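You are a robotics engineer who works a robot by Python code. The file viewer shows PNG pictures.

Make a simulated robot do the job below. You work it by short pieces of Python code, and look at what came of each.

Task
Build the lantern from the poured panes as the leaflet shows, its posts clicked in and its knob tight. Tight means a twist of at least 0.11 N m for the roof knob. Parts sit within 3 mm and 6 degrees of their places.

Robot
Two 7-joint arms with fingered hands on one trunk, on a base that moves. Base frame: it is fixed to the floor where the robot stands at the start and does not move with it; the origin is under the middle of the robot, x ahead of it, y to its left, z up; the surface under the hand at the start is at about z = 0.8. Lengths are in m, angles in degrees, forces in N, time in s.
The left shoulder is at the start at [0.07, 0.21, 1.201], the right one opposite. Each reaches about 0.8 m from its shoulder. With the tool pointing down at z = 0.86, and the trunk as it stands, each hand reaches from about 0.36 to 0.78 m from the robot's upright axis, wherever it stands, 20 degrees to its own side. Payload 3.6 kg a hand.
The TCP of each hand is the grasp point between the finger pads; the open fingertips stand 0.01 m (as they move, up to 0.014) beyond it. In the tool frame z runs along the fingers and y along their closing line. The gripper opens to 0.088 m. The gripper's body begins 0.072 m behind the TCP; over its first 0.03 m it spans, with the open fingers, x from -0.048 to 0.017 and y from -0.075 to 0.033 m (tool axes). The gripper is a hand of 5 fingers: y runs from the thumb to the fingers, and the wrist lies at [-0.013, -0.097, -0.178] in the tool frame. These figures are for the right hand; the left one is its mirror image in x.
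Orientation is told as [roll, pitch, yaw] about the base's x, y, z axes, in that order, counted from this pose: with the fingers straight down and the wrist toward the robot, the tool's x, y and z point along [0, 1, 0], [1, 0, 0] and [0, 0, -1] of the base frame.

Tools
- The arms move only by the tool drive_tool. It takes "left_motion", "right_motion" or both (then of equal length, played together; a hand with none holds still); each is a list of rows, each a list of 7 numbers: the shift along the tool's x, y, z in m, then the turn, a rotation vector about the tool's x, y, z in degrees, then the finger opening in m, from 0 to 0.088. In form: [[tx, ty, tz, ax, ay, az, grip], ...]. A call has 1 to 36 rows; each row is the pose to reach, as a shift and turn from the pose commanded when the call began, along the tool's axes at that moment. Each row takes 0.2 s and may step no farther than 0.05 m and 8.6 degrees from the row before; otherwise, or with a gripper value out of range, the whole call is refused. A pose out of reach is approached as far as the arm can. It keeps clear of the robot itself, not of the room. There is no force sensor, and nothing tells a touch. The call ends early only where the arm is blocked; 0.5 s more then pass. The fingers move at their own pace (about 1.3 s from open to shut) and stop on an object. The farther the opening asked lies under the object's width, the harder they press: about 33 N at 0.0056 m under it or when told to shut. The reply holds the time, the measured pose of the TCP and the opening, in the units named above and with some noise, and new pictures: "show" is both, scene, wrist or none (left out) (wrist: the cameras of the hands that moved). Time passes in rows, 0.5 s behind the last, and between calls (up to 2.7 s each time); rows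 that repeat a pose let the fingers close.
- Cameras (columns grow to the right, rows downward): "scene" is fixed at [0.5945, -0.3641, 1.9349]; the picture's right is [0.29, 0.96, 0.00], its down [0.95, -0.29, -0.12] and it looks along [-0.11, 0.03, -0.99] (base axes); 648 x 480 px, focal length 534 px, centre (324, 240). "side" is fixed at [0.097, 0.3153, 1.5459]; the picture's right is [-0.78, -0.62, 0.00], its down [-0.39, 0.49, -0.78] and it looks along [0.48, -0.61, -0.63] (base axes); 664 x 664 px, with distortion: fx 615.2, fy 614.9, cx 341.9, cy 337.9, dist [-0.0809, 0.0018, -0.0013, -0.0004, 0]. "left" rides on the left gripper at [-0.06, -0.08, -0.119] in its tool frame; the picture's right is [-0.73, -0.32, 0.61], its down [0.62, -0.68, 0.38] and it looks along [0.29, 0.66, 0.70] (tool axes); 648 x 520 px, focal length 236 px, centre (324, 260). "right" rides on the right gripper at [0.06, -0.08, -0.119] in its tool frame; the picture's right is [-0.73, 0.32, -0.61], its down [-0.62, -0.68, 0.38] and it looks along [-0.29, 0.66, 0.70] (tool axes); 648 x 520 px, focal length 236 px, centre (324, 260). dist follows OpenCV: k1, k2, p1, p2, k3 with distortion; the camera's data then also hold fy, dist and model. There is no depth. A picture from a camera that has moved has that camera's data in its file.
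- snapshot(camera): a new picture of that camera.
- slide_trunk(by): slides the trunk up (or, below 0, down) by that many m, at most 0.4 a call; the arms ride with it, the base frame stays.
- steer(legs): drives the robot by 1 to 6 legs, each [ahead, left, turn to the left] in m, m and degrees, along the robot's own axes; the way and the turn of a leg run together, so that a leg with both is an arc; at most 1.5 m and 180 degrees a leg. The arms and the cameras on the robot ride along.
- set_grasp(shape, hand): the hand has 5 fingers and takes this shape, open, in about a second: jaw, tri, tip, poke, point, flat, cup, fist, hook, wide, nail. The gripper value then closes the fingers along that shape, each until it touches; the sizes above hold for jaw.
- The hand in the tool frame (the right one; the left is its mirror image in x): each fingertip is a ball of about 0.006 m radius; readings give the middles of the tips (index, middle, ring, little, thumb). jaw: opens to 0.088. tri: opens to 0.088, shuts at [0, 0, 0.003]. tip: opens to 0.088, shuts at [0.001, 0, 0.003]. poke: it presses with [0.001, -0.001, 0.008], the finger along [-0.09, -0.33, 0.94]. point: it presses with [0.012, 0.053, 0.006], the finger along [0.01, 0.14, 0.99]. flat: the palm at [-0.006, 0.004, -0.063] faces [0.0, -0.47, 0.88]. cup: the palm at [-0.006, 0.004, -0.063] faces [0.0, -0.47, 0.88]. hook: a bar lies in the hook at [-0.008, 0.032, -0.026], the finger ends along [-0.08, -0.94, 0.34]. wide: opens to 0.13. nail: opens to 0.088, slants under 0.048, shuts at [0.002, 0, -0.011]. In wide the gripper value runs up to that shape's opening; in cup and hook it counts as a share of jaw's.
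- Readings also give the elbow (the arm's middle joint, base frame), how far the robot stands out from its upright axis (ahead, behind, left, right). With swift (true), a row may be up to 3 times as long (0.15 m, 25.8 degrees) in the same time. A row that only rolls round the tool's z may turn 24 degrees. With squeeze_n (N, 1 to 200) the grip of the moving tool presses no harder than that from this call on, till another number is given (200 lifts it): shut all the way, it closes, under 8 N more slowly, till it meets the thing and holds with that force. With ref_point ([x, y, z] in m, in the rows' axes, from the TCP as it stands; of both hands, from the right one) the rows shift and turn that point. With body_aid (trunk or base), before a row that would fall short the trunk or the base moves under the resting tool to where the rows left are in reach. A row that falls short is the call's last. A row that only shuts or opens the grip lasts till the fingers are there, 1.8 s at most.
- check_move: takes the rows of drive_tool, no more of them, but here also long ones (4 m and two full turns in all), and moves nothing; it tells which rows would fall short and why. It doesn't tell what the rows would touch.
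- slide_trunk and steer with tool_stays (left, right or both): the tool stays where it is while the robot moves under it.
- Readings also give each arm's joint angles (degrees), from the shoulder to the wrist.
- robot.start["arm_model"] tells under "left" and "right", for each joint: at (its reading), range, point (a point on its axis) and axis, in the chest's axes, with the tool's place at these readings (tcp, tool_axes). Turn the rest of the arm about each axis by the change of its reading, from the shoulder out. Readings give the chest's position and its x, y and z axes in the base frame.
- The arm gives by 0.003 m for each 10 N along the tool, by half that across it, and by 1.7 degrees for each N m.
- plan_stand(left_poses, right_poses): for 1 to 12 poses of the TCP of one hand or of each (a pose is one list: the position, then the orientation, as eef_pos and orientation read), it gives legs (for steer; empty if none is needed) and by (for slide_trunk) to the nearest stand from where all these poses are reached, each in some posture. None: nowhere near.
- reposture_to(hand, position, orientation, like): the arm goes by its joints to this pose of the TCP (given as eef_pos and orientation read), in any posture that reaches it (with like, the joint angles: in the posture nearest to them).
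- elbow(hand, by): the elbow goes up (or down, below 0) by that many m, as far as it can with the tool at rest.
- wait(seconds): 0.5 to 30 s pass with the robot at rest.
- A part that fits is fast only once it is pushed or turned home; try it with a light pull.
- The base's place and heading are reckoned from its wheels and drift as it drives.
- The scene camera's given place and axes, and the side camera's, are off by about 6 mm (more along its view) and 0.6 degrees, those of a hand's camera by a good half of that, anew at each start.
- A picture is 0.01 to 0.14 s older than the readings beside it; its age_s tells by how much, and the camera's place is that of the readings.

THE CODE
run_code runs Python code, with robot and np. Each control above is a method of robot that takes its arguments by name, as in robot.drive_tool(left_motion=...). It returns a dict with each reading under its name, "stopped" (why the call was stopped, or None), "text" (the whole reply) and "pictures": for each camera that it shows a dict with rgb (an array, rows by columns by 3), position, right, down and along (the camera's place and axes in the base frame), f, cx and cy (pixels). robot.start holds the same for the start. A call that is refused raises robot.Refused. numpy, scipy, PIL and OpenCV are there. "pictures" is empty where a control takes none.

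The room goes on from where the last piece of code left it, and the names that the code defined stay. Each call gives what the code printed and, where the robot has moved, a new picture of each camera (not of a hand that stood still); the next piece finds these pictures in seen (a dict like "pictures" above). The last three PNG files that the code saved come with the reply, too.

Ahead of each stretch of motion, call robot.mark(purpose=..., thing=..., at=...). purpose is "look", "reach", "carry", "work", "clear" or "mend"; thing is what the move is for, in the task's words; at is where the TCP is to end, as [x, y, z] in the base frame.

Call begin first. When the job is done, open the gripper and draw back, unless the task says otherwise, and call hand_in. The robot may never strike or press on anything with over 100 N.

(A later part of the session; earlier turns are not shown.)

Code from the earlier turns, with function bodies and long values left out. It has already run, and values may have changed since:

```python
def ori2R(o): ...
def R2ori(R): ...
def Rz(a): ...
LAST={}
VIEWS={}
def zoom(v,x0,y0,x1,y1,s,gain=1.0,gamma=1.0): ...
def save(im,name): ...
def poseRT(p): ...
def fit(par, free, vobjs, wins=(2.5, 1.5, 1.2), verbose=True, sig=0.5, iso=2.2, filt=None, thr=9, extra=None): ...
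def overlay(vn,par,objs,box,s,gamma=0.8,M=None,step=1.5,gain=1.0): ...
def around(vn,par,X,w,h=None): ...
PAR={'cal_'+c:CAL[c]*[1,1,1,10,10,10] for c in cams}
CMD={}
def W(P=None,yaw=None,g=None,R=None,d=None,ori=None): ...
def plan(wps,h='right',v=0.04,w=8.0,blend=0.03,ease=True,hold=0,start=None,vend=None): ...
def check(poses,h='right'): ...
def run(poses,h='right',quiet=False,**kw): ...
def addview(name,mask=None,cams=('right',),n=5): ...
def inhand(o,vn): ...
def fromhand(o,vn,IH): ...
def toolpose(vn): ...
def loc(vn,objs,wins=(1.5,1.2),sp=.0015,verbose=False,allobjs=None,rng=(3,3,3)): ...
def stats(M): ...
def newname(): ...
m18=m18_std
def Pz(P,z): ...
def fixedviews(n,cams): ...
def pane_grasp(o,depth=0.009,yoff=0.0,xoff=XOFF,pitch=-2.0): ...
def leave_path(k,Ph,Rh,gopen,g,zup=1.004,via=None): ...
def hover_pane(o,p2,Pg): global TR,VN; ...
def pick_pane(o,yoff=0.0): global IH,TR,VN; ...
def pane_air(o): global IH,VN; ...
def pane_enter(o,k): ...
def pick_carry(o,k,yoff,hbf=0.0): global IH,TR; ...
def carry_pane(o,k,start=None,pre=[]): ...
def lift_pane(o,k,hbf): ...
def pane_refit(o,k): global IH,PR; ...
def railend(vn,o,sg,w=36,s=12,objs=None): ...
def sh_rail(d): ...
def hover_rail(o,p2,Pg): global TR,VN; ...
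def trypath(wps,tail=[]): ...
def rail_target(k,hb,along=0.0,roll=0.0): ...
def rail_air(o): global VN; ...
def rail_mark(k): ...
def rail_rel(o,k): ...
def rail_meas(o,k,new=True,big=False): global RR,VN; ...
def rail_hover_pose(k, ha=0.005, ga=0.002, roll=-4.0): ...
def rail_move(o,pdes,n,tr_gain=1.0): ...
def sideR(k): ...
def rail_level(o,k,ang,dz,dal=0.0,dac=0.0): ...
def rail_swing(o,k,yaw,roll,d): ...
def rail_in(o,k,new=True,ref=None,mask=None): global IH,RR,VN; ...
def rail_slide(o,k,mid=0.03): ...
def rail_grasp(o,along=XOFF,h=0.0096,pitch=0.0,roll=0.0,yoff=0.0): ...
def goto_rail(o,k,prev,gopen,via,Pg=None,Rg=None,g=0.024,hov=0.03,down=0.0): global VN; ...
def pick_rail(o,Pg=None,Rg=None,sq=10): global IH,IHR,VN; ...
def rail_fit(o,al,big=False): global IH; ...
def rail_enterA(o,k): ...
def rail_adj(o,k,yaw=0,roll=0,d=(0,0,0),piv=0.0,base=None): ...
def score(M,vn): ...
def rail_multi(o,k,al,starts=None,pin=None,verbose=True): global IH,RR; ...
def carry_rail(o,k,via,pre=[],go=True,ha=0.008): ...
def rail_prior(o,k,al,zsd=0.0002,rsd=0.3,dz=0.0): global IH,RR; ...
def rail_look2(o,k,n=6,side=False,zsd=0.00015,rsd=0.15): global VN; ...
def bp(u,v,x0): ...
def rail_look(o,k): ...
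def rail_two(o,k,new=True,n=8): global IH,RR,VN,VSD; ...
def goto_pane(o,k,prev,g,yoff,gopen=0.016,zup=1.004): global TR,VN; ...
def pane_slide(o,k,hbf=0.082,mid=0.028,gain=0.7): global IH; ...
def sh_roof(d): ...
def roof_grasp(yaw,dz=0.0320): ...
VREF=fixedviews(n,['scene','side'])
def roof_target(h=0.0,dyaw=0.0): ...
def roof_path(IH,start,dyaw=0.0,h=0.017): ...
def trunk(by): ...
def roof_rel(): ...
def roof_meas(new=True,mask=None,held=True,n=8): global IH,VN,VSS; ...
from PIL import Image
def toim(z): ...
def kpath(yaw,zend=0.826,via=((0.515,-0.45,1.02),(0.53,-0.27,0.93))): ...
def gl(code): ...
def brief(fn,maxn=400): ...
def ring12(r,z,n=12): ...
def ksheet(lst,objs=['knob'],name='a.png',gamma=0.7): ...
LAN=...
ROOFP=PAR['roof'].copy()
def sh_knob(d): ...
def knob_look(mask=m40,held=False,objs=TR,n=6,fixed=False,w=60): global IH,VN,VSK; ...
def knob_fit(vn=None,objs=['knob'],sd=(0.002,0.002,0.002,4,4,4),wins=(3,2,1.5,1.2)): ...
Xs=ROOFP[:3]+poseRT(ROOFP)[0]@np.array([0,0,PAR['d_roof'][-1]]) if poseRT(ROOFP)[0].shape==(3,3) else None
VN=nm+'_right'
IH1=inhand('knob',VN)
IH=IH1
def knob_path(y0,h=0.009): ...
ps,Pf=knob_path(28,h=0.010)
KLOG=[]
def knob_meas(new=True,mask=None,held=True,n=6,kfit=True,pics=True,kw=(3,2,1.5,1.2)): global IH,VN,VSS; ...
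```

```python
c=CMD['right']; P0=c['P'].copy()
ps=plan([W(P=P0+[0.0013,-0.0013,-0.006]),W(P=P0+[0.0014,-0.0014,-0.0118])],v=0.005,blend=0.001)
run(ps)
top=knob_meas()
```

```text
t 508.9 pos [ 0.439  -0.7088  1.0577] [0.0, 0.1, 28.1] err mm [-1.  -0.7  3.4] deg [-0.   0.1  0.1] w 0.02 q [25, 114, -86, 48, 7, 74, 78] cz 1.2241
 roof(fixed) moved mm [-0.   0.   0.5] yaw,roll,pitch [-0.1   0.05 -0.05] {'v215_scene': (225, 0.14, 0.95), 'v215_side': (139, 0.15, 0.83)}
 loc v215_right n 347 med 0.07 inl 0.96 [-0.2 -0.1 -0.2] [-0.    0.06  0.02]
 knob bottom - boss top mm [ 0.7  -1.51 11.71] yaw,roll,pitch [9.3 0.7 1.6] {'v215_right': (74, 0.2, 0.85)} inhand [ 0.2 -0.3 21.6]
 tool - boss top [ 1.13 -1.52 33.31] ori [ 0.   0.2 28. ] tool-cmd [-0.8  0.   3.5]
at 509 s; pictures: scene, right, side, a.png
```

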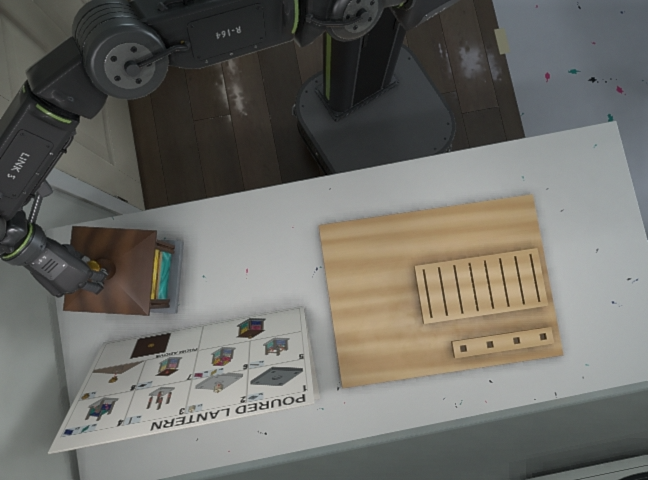

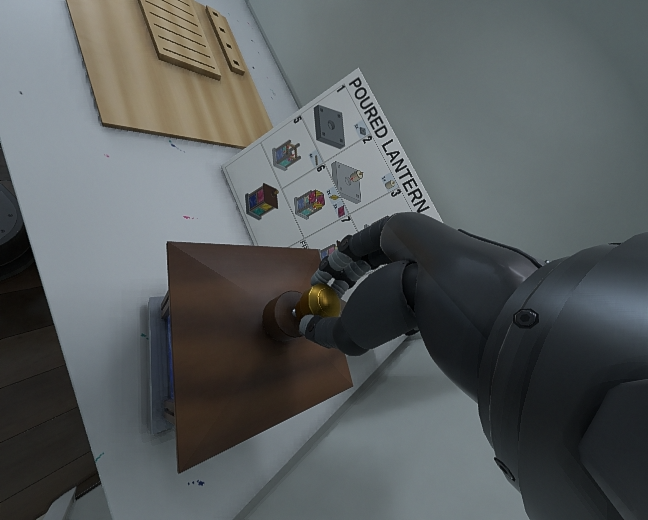

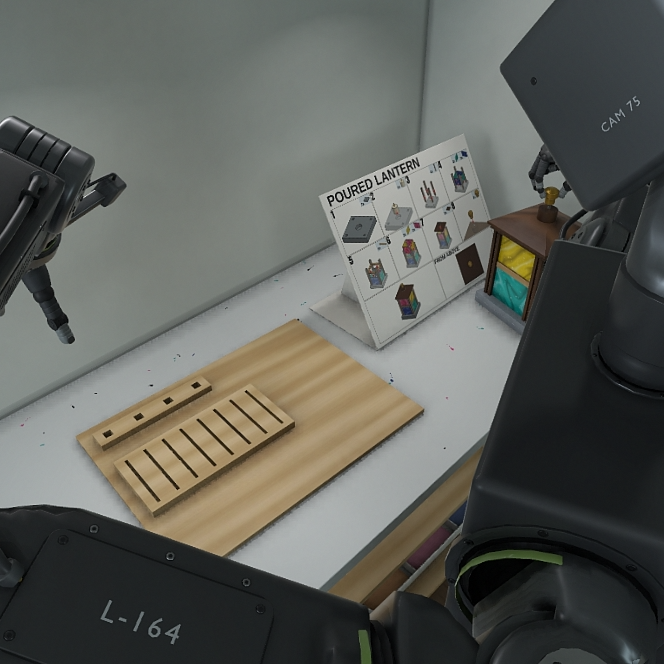

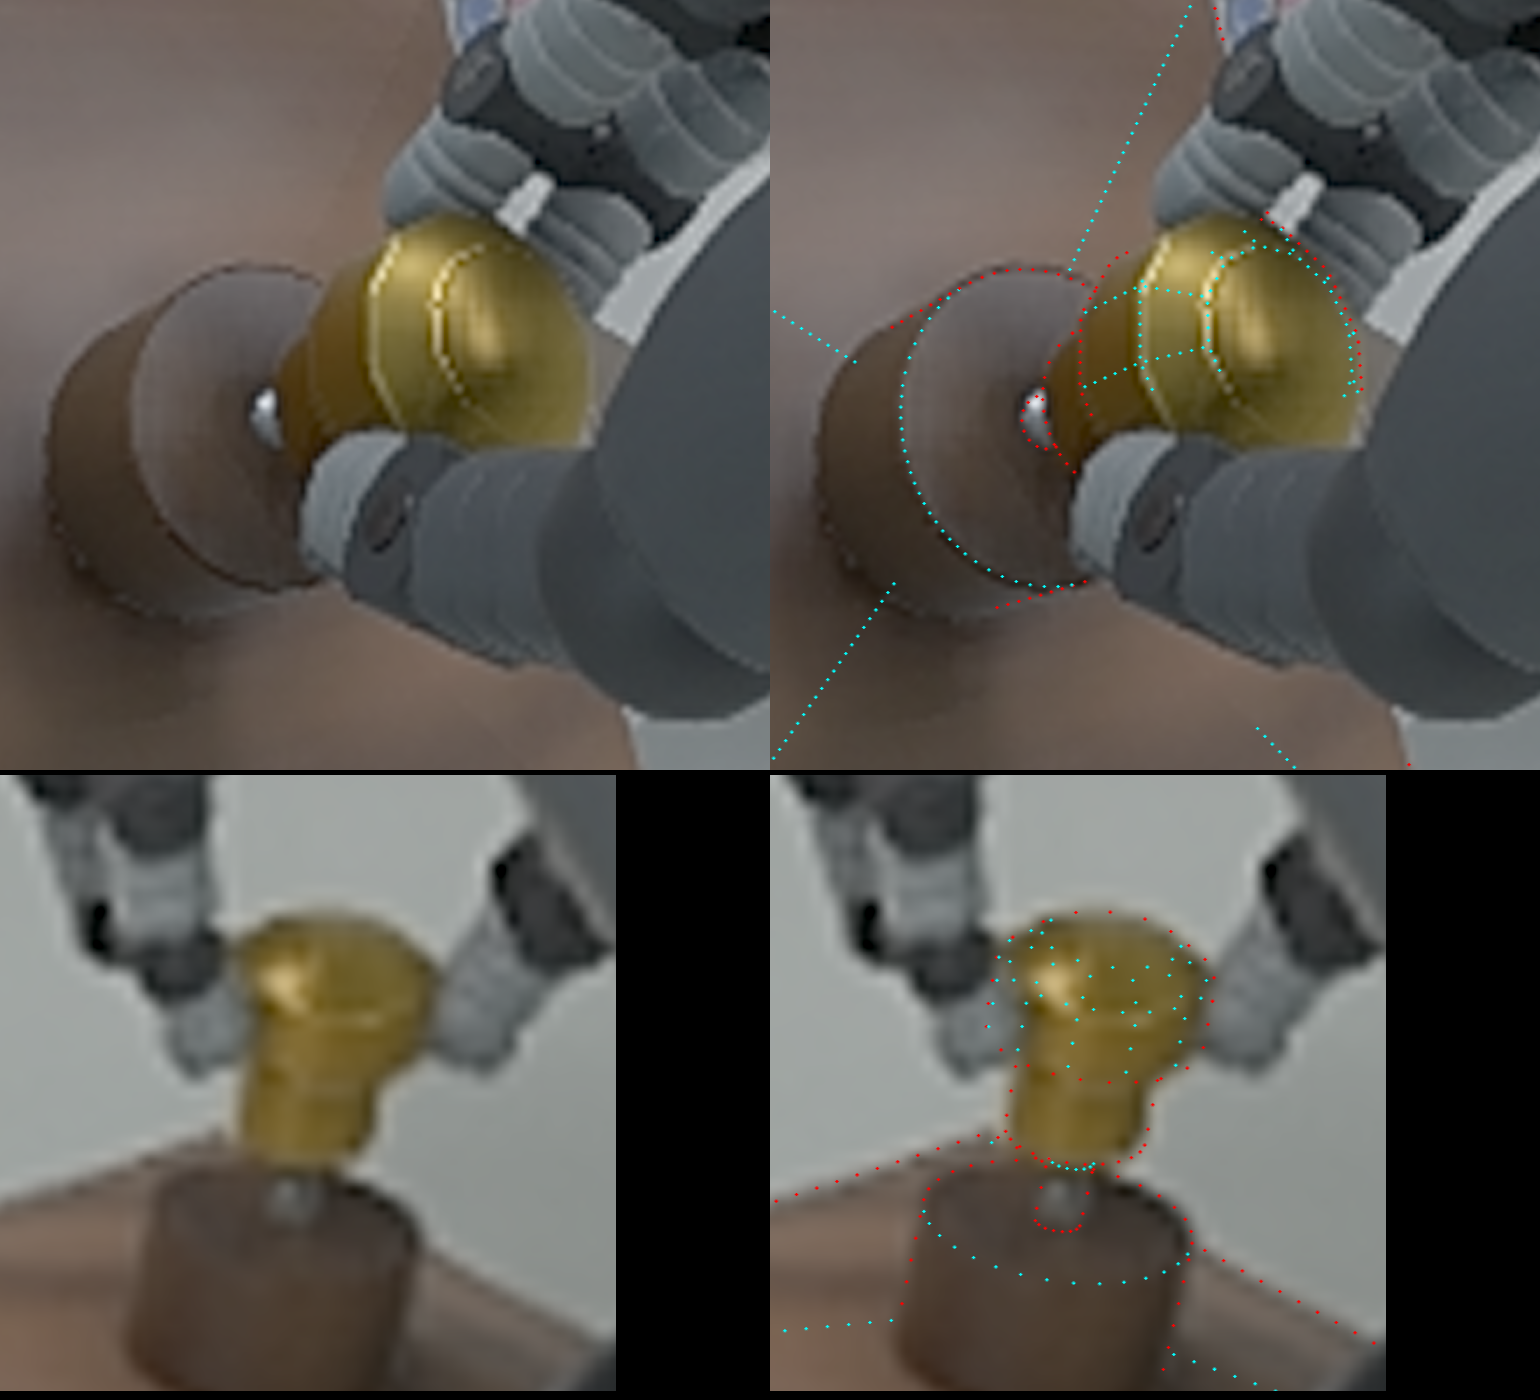

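```python
c=CMD['right']; P0=c['P'].copy()
run([(P0+[-0.0005,0.0012,-0.0005],c['R'].copy(),0.0)])
top=knob_meas()
```

```text
t 509.4 pos [ 0.4394 -0.7067  1.0578] [-0.1, 0.1, 28.1] err mm [-0.1  0.2  4. ] deg [-0.1  0.   0.1] w 0.0201 q [25, 114, -86, 48, 7, 73, 78] cz 1.2241
 roof(fixed) moved mm [-0.  -0.   0.3] yaw,roll,pitch [-0.09 -0.   -0.18] {'v216_scene': (226, 0.13, 0.96), 'v216_side': (140, 0.2, 0.77)}
 loc v216_right n 348 med 0.08 inl 0.92 [-0.9  0.7  0.6] [ 0.05  0.07 -0.06]
 knob bottom - boss top mm [ 0.91 -0.93 10.91] yaw,roll,pitch [ 8.7 -0.2  1.3] {'v216_right': (76, 0.31, 0.75)} inhand [-0.3 -0.5 21.5]
 tool - boss top [ 1.24 -0.4  32.42] ori [-0.1  0.2 28. ] tool-cmd [-0.3 -0.1  2.9]
at 509 s; pictures: scene, side, a.png
```

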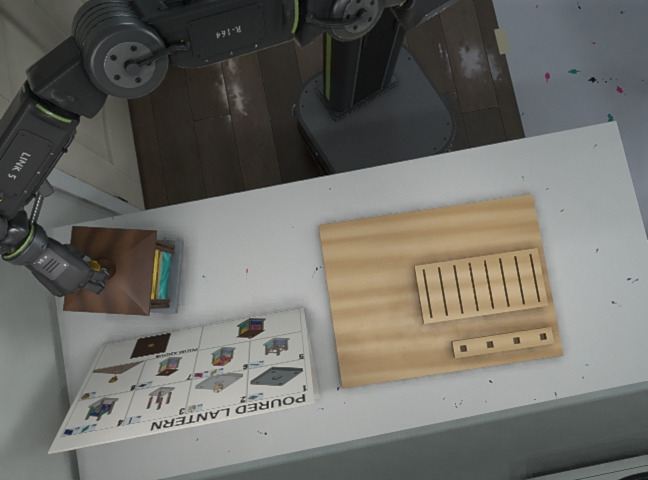

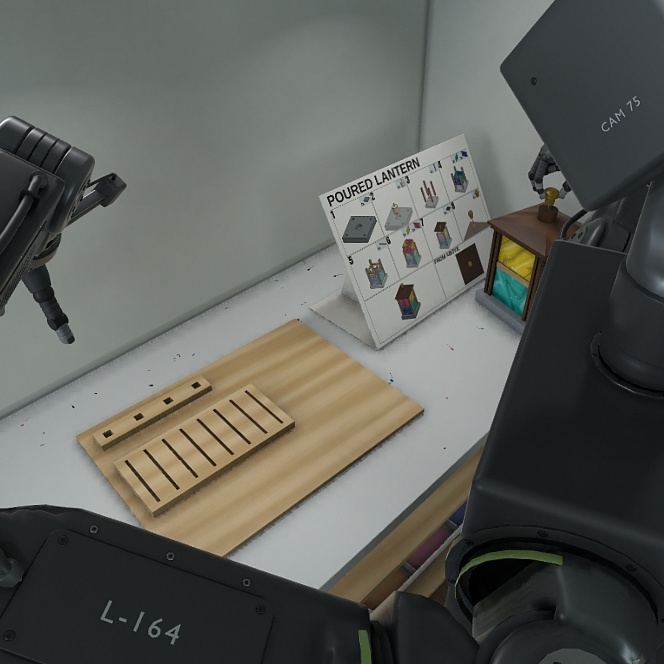

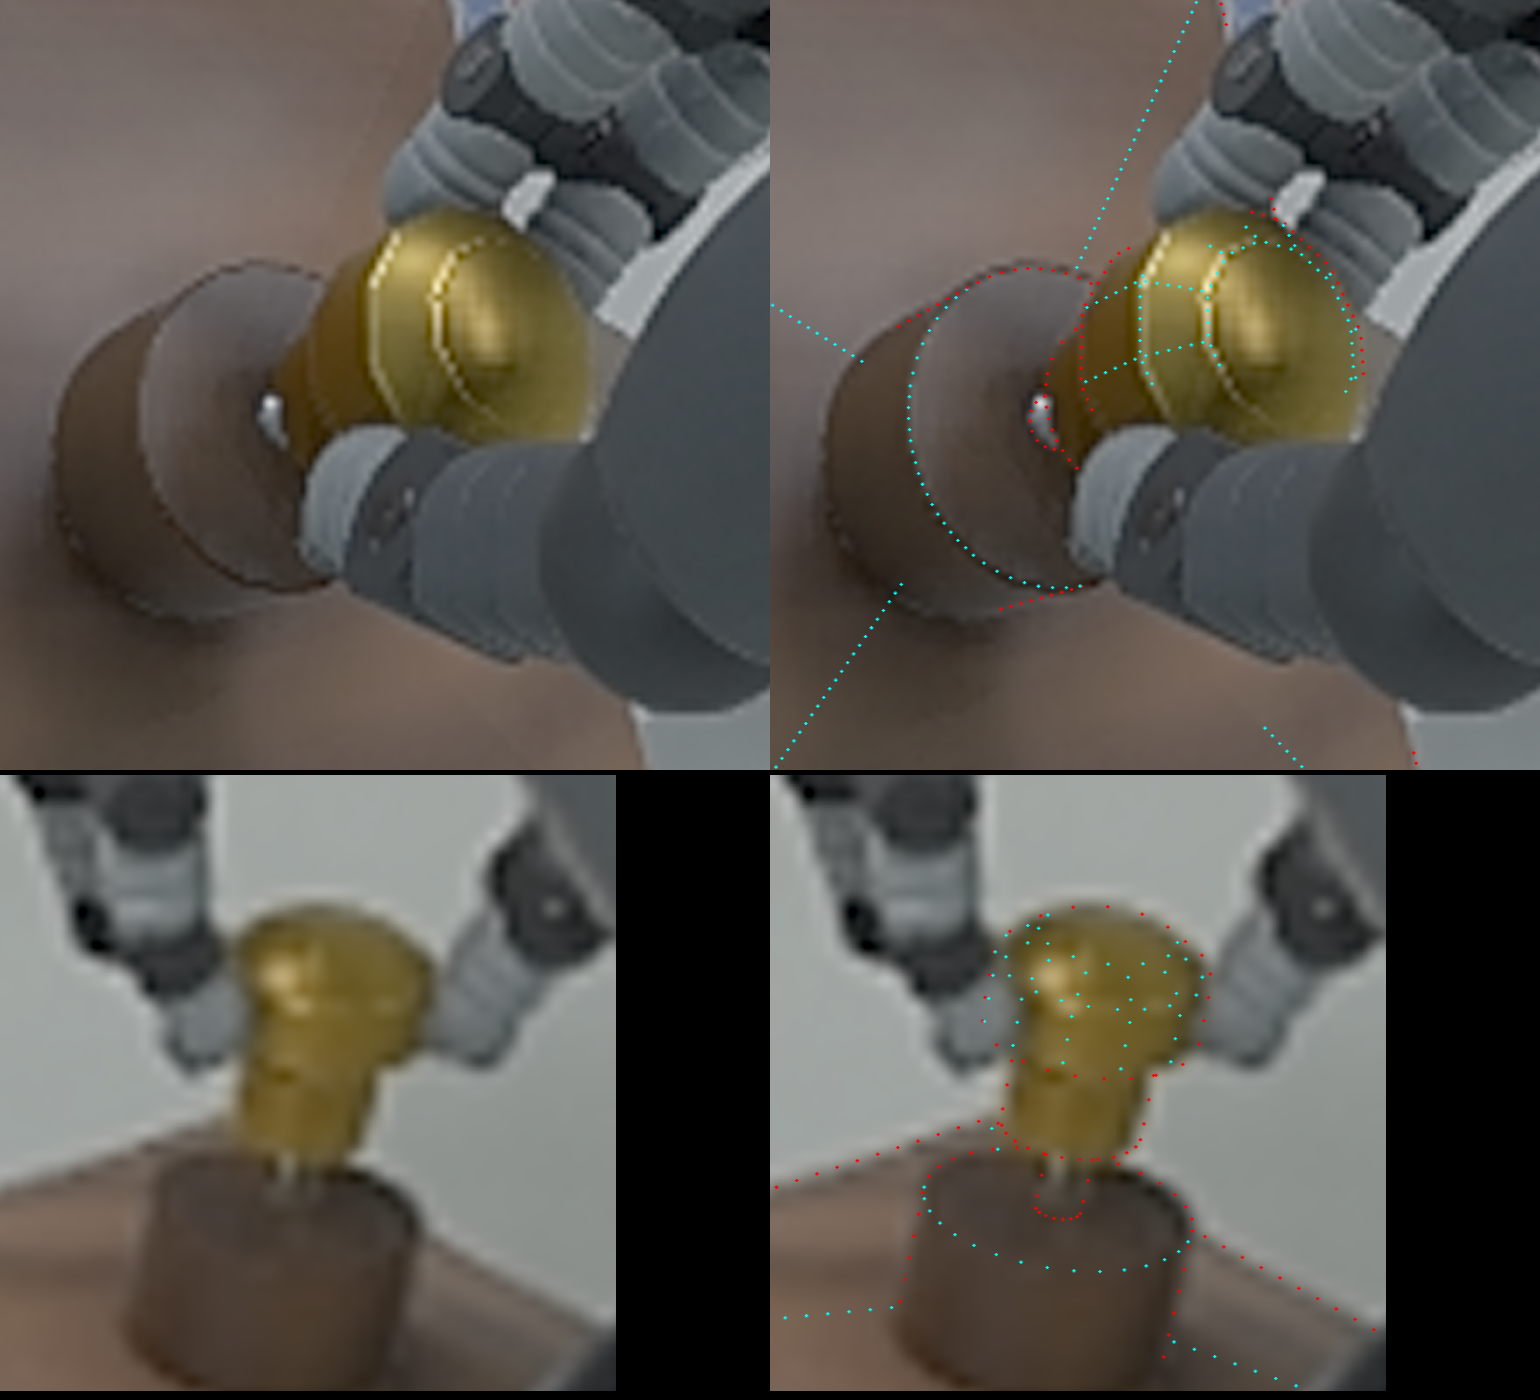

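```python
IH=IH1
c=CMD['right']; P0=c['P'].copy()
run([(P0+[-0.0007,0.0004,-0.0003],c['R'].copy(),0.0),(P0+[-0.0007,0.0004,-0.002],c['R'].copy(),0.0),(P0+[-0.0007,0.0004,-0.004],c['R'].copy(),0.0)])
top=knob_meas()
```

```text
t 510.2 pos [ 0.4389 -0.7062  1.0545] [0.0, 0.1, 28.1] err mm [0.1 0.3 4.7] deg [-0.   0.1  0.1] w 0.0201 q [26, 114, -86, 49, 7, 73, 78] cz 1.2241
 roof(fixed) moved mm [ 0.  -0.   0.2] yaw,roll,pitch [-0.08  0.01 -0.19] {'v217_scene': (239, 0.15, 0.94), 'v217_side': (126, 0.17, 0.82)}
 loc v217_right n 341 med 0.08 inl 0.95 [-0.3 -0.7  0.6] [ 0.06  0.1  -0.07]
 knob bottom - boss top mm [0.23 0.19 7.07] yaw,roll,pitch [8.6 0.9 1.9] {'v217_right': (71, 0.21, 0.77)} inhand [ 0.1 -0.4 22. ]
 tool - boss top [ 0.64  0.35 29.06] ori [-0.1  0.1 28. ] tool-cmd [-0.2  0.3  3.5]
at 510 s; pictures: scene, right, side, a.png
```

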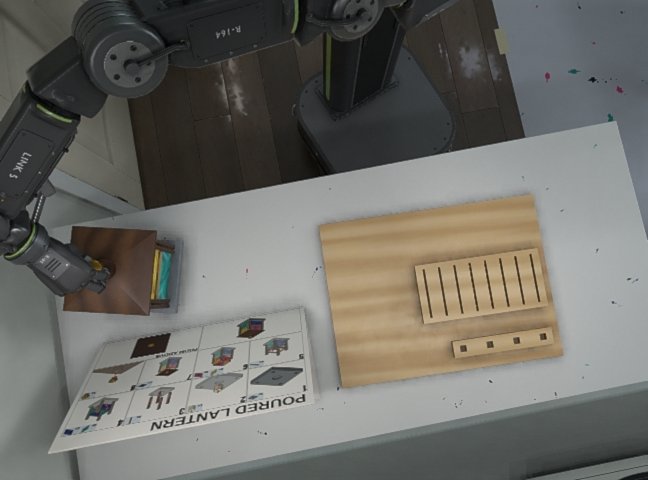

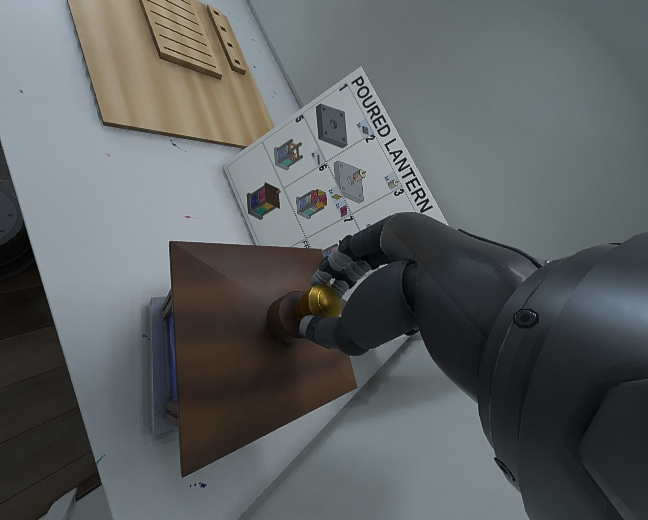

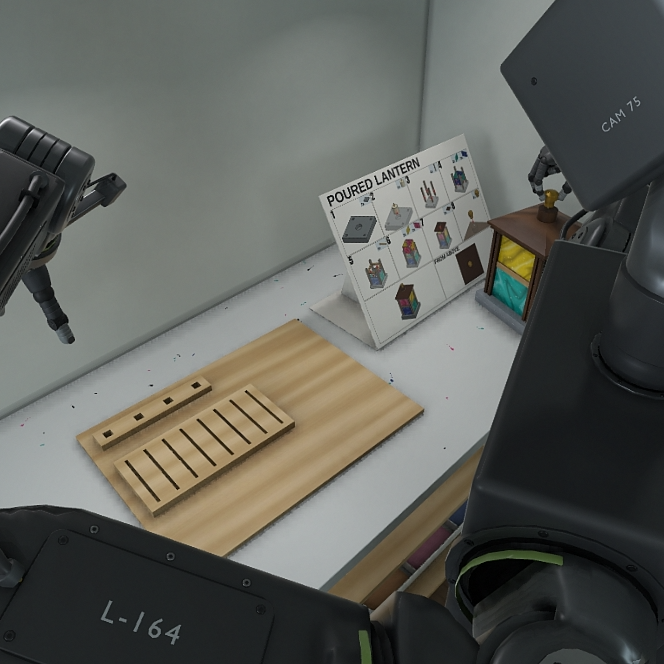

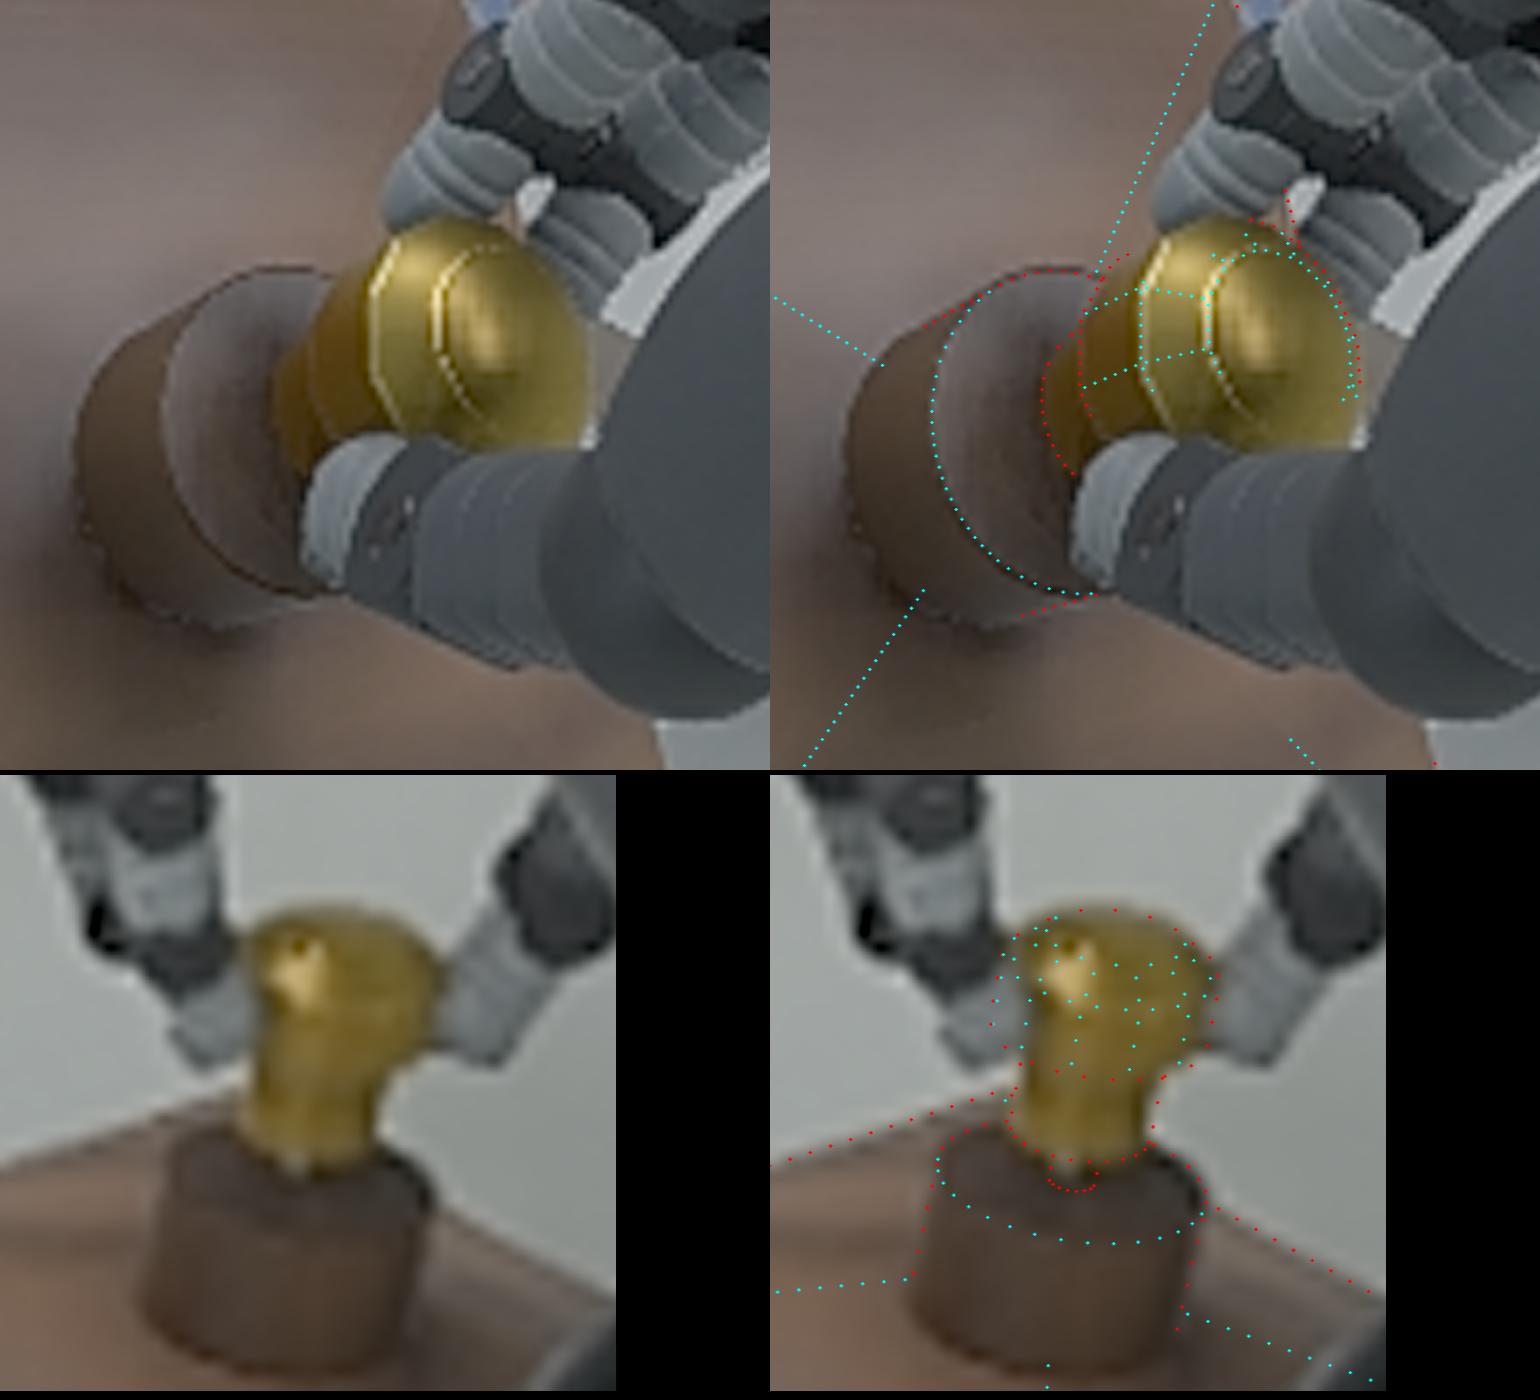

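```python
IH=IH1
c=CMD['right']; P0=c['P'].copy()
run([(P0+[-0.0001,-0.0001,-0.0015],c['R'].copy(),0.0),(P0+[-0.0001,-0.0001,-0.003],c['R'].copy(),0.0)])
top=knob_meas()
```

```text
t 511.0 pos [ 0.4384 -0.7066  1.0516] [-0.1, 0.1, 28.1] err mm [-0.3 -0.   4.8] deg [-0.1  0.   0.1] w 0.0204 q [26, 114, -87, 49, 8, 72, 78] cz 1.2241
 roof(fixed) moved mm [ 0.6 -0.4  0.5] yaw,roll,pitch [ 0.01  0.06 -0.06] {'v218_scene': (243, 0.19, 0.91), 'v218_side': (132, 0.16, 0.86)}
 loc v218_right n 339 med 0.09 inl 0.93 [-0.6 -1.4 -0.2] [0.01 0.06 0.06]
 knob bottom - boss top mm [-0.74  0.74  3.55] yaw,roll,pitch [9.2 1.7 1.7] {'v218_right': (70, 0.22, 0.73)} inhand [ 0.4 -0.3 21.9]
 tool - boss top [-0.23  0.53 25.46] ori [-0.   0.1 28. ] tool-cmd [-0.2  0.2  3.1]
at 511 s; pictures: scene, right, side, a.png
```

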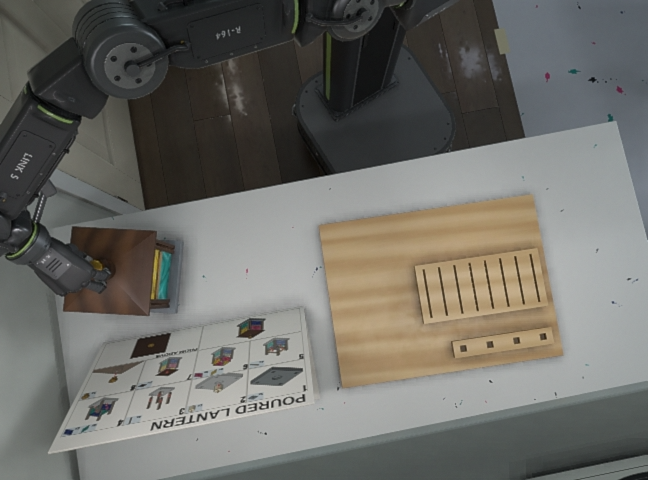

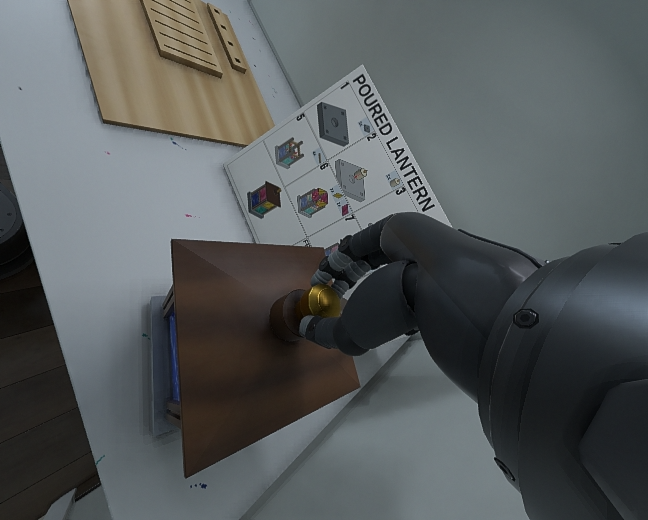

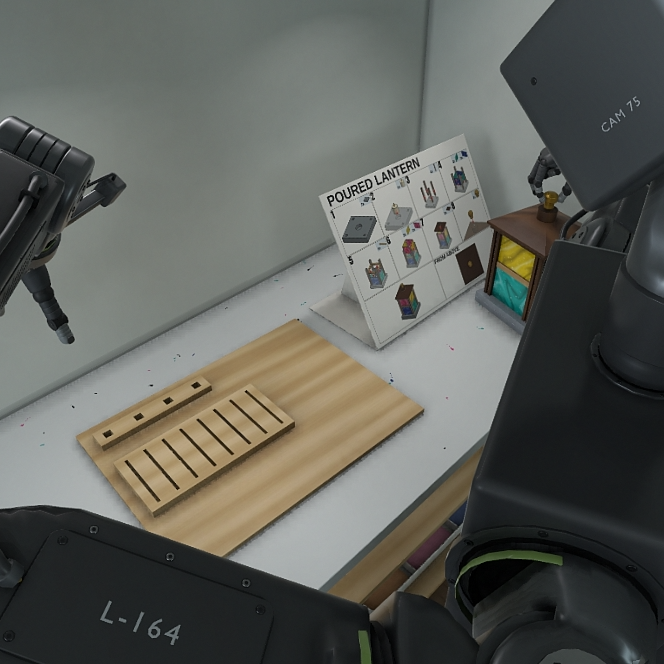

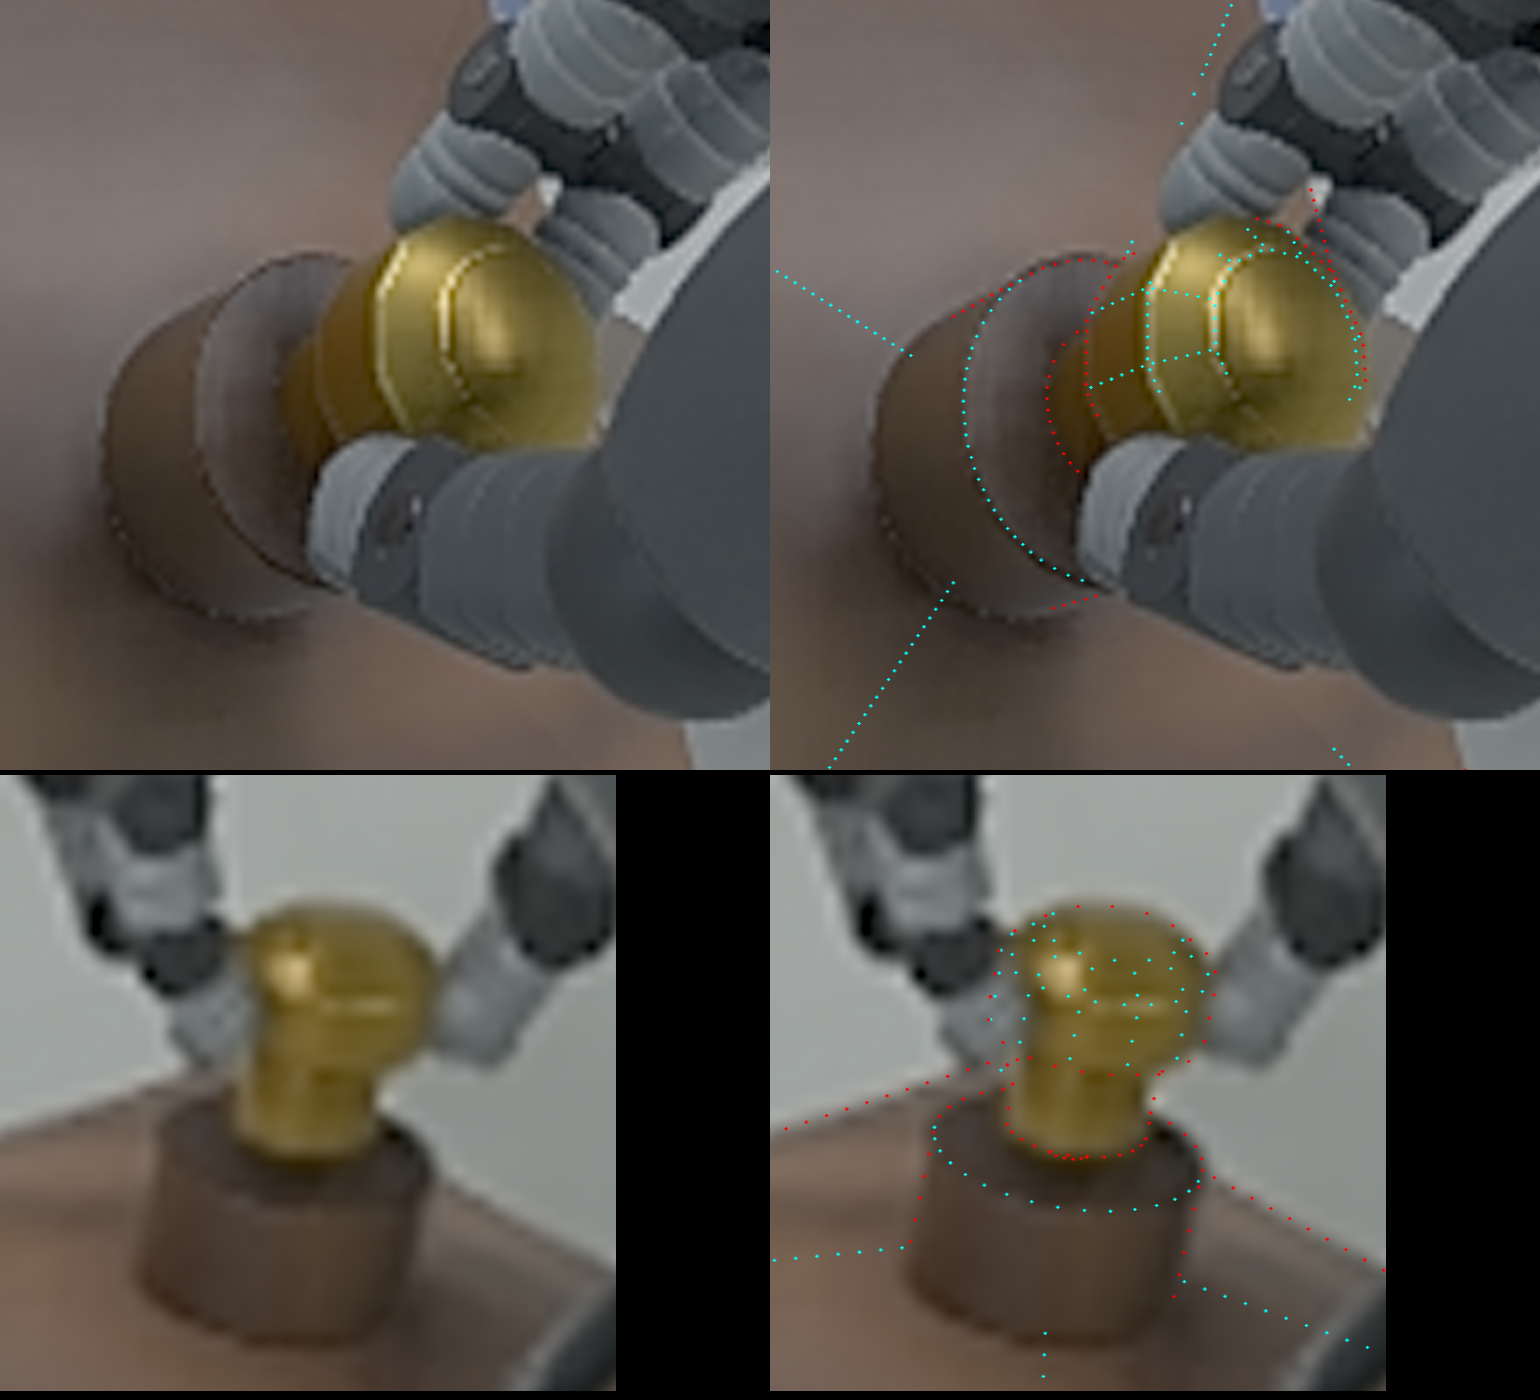

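```python
IH=IH1
c=CMD['right']; P0=c['P'].copy()
run([(P0+[0,0,-0.001],c['R'].copy(),0.0),(P0+[0,0,-0.002],c['R'].copy(),0.0)])
top=knob_meas()
```

```text
t 511.8 pos [ 0.4386 -0.7067  1.0512] [-0.1, 0.1, 28.1] err mm [-0.1 -0.1  6.4] deg [-0.1  0.   0.1] w 0.0205 q [26, 113, -86, 48, 8, 73, 78] cz 1.2259
 roof(fixed) moved mm [ 0.7 -0.5  0.5] yaw,roll,pitch [-0.03  0.13 -0.02] {'v219_scene': (238, 0.18, 0.93), 'v219_side': (136, 0.18, 0.85)}
 loc v219_right n 337 med 0.08 inl 0.93 [-0.4 -1.4 -0.3] [-0.01  0.02  0.12]
 knob bottom - boss top mm [-0.45  0.94  3.17] yaw,roll,pitch [9.9 1.3 2.1] {'v219_right': (62, 0.21, 0.71)} inhand [ 0.5 -0.1 21.9]
 tool - boss top [-0.09  0.55 25.08] ori [ 0.   0.1 28. ] tool-cmd [-0.1  0.   4.8]
at 512 s; pictures: scene, side, a.png
```

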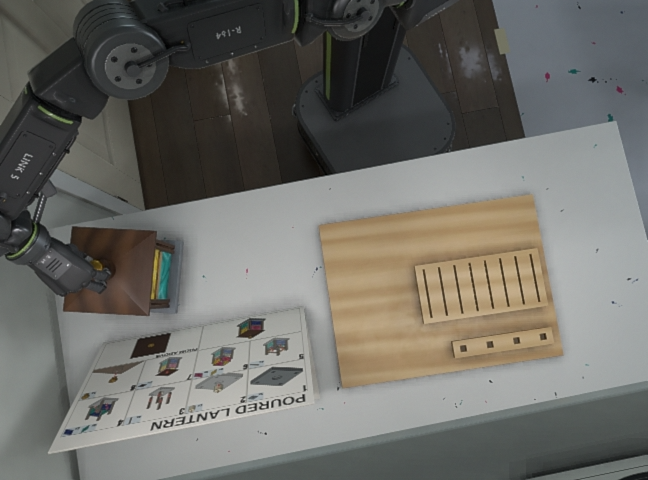

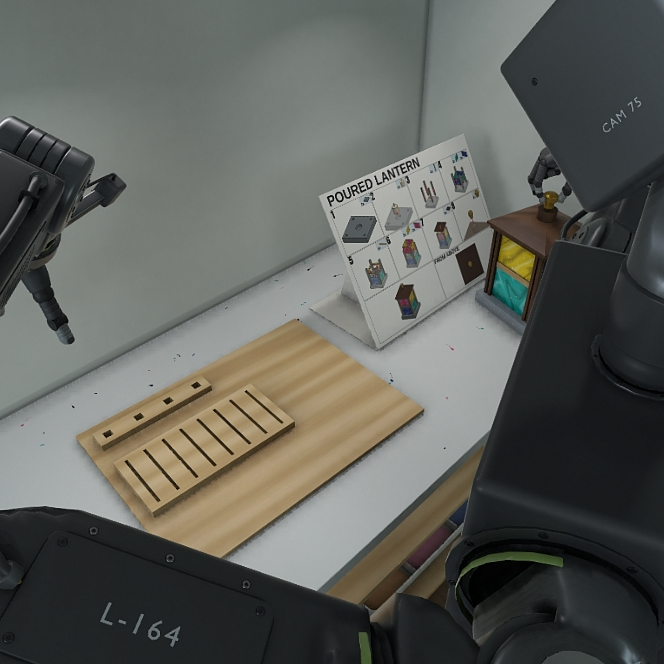

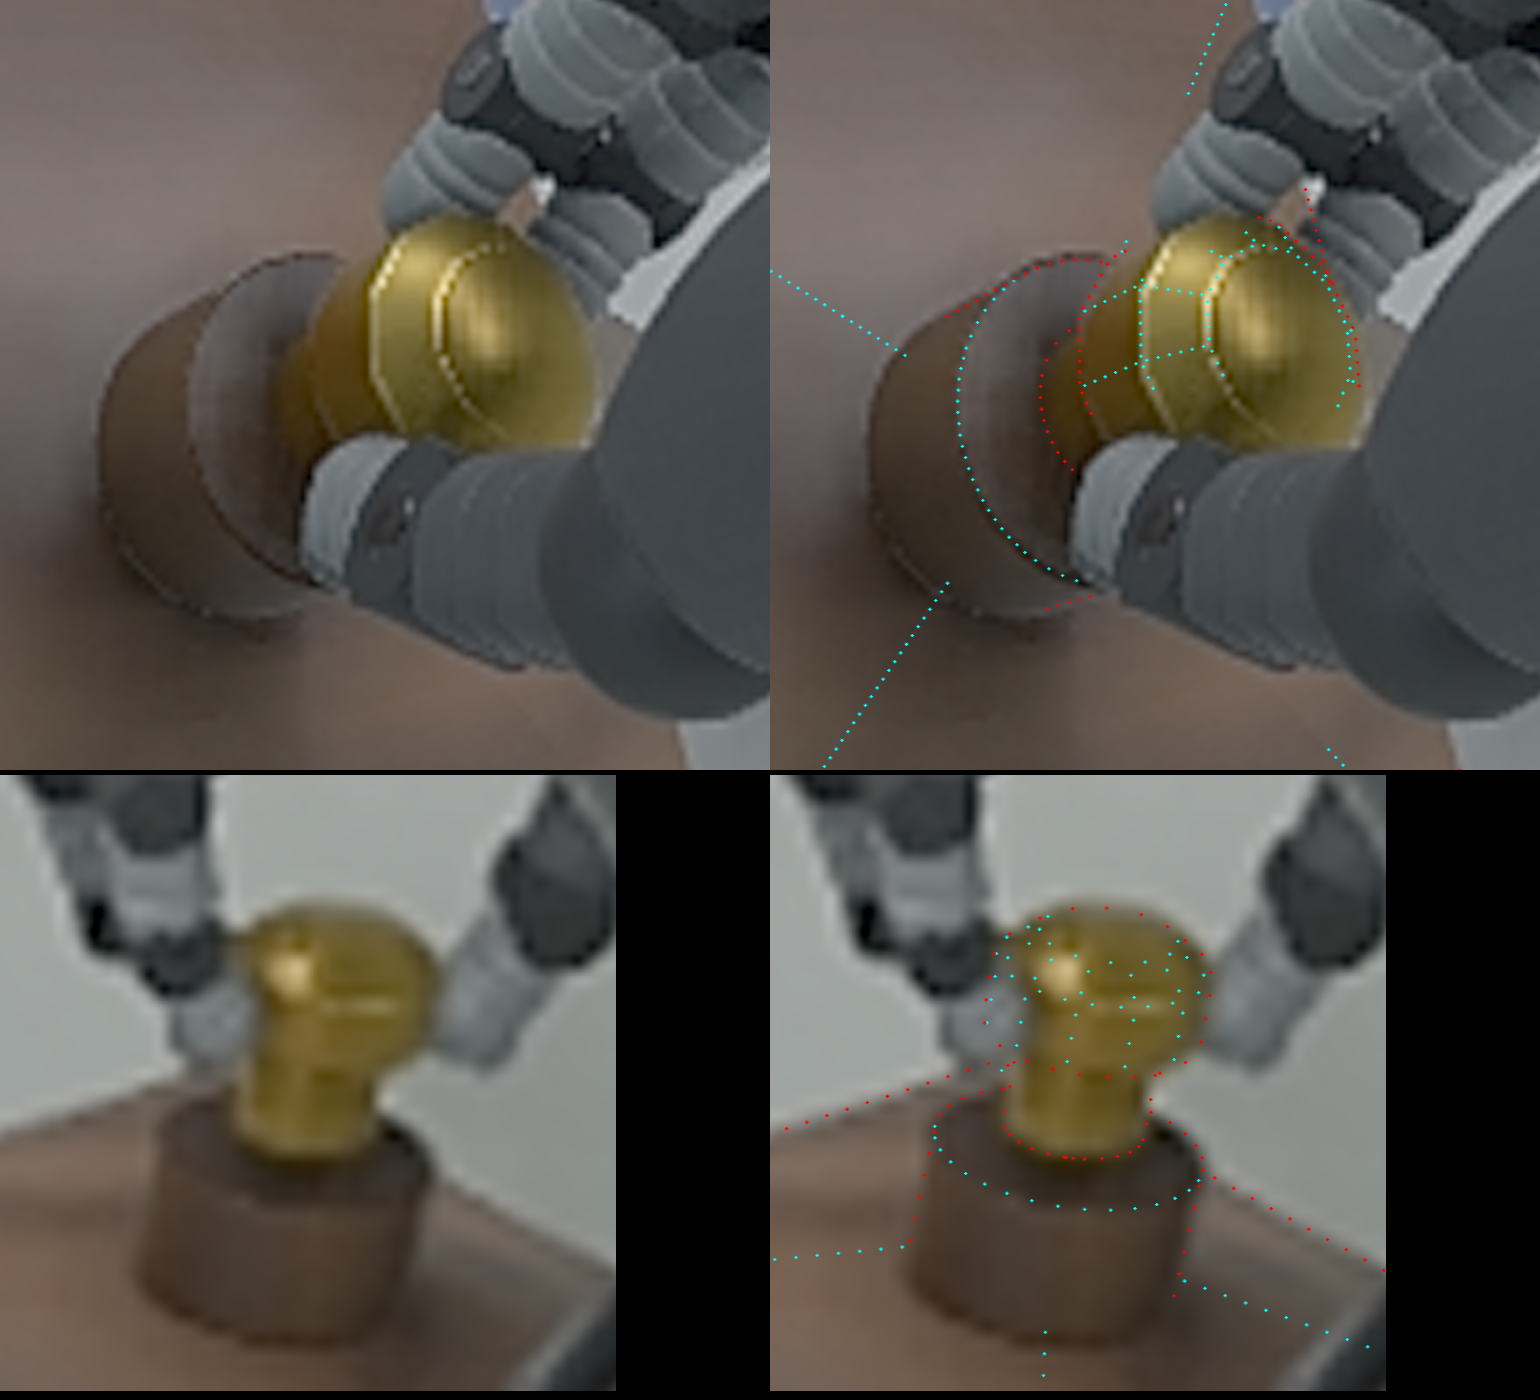

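```python
IH=IH1
c=CMD['right']; P0=c['P'].copy()
robot.mark(purpose='work',thing='knob',at=[float(top[0]),float(top[1]),float(top[2]+0.022)])
def turn_rows(y1,dP=(0,0,0),step=8.0,g=None):
    c=CMD['right']; y0=R2ori(c['R'])[2]; n=int(np.ceil(abs(y1-y0)/step-1e-6)); g=c['g'] if g is None else g
    return [(c['P']+np.array(dP)*(i/n),Rz((y1-y0)*i/n)@c['R'],g) for i in range(1,n+1)]
ps=turn_rows(-20,(0,0,0.0))
print(len(ps),check(ps)[:30])
run(ps)
top=knob_meas()
```

```text
6 every row is in reach
right fi
t 513.5 pos [ 0.4394 -0.7057  1.0503] [-0.1, -0.4, -19.9] err mm [0.7 0.9 5.5] deg [-0.2 -0.3  0.1] w 0.0206 q [18, 129, -87, 82, 22, 28, 105] cz 1.2258
 roof(fixed) moved mm [ 0.6 -0.4  0.5] yaw,roll,pitch [ 0.04 -0.04  0.05] {'v220_scene': (236, 0.18, 0.9), 'v220_side': (123, 0.17, 0.84)}
 loc v220_right n 656 med 0.07 inl 0.97 [ 1.  -1.   0.9] [-0.04 -0.11 -0.1 ]
 knob bottom - boss top mm [0.14 0.32 3.25] yaw,roll,pitch [-35.1   1.1   0.8] {'v220_right': (72, 0.18, 0.78)} inhand [-0.4 -0.  21.4]
 tool - boss top [ 0.24  0.75 24.63] ori [ -0.1  -0.2 -19.9] tool-cmd [0.3 0.4 4.3]
at 514 s; pictures: scene, right, side, a.png
```

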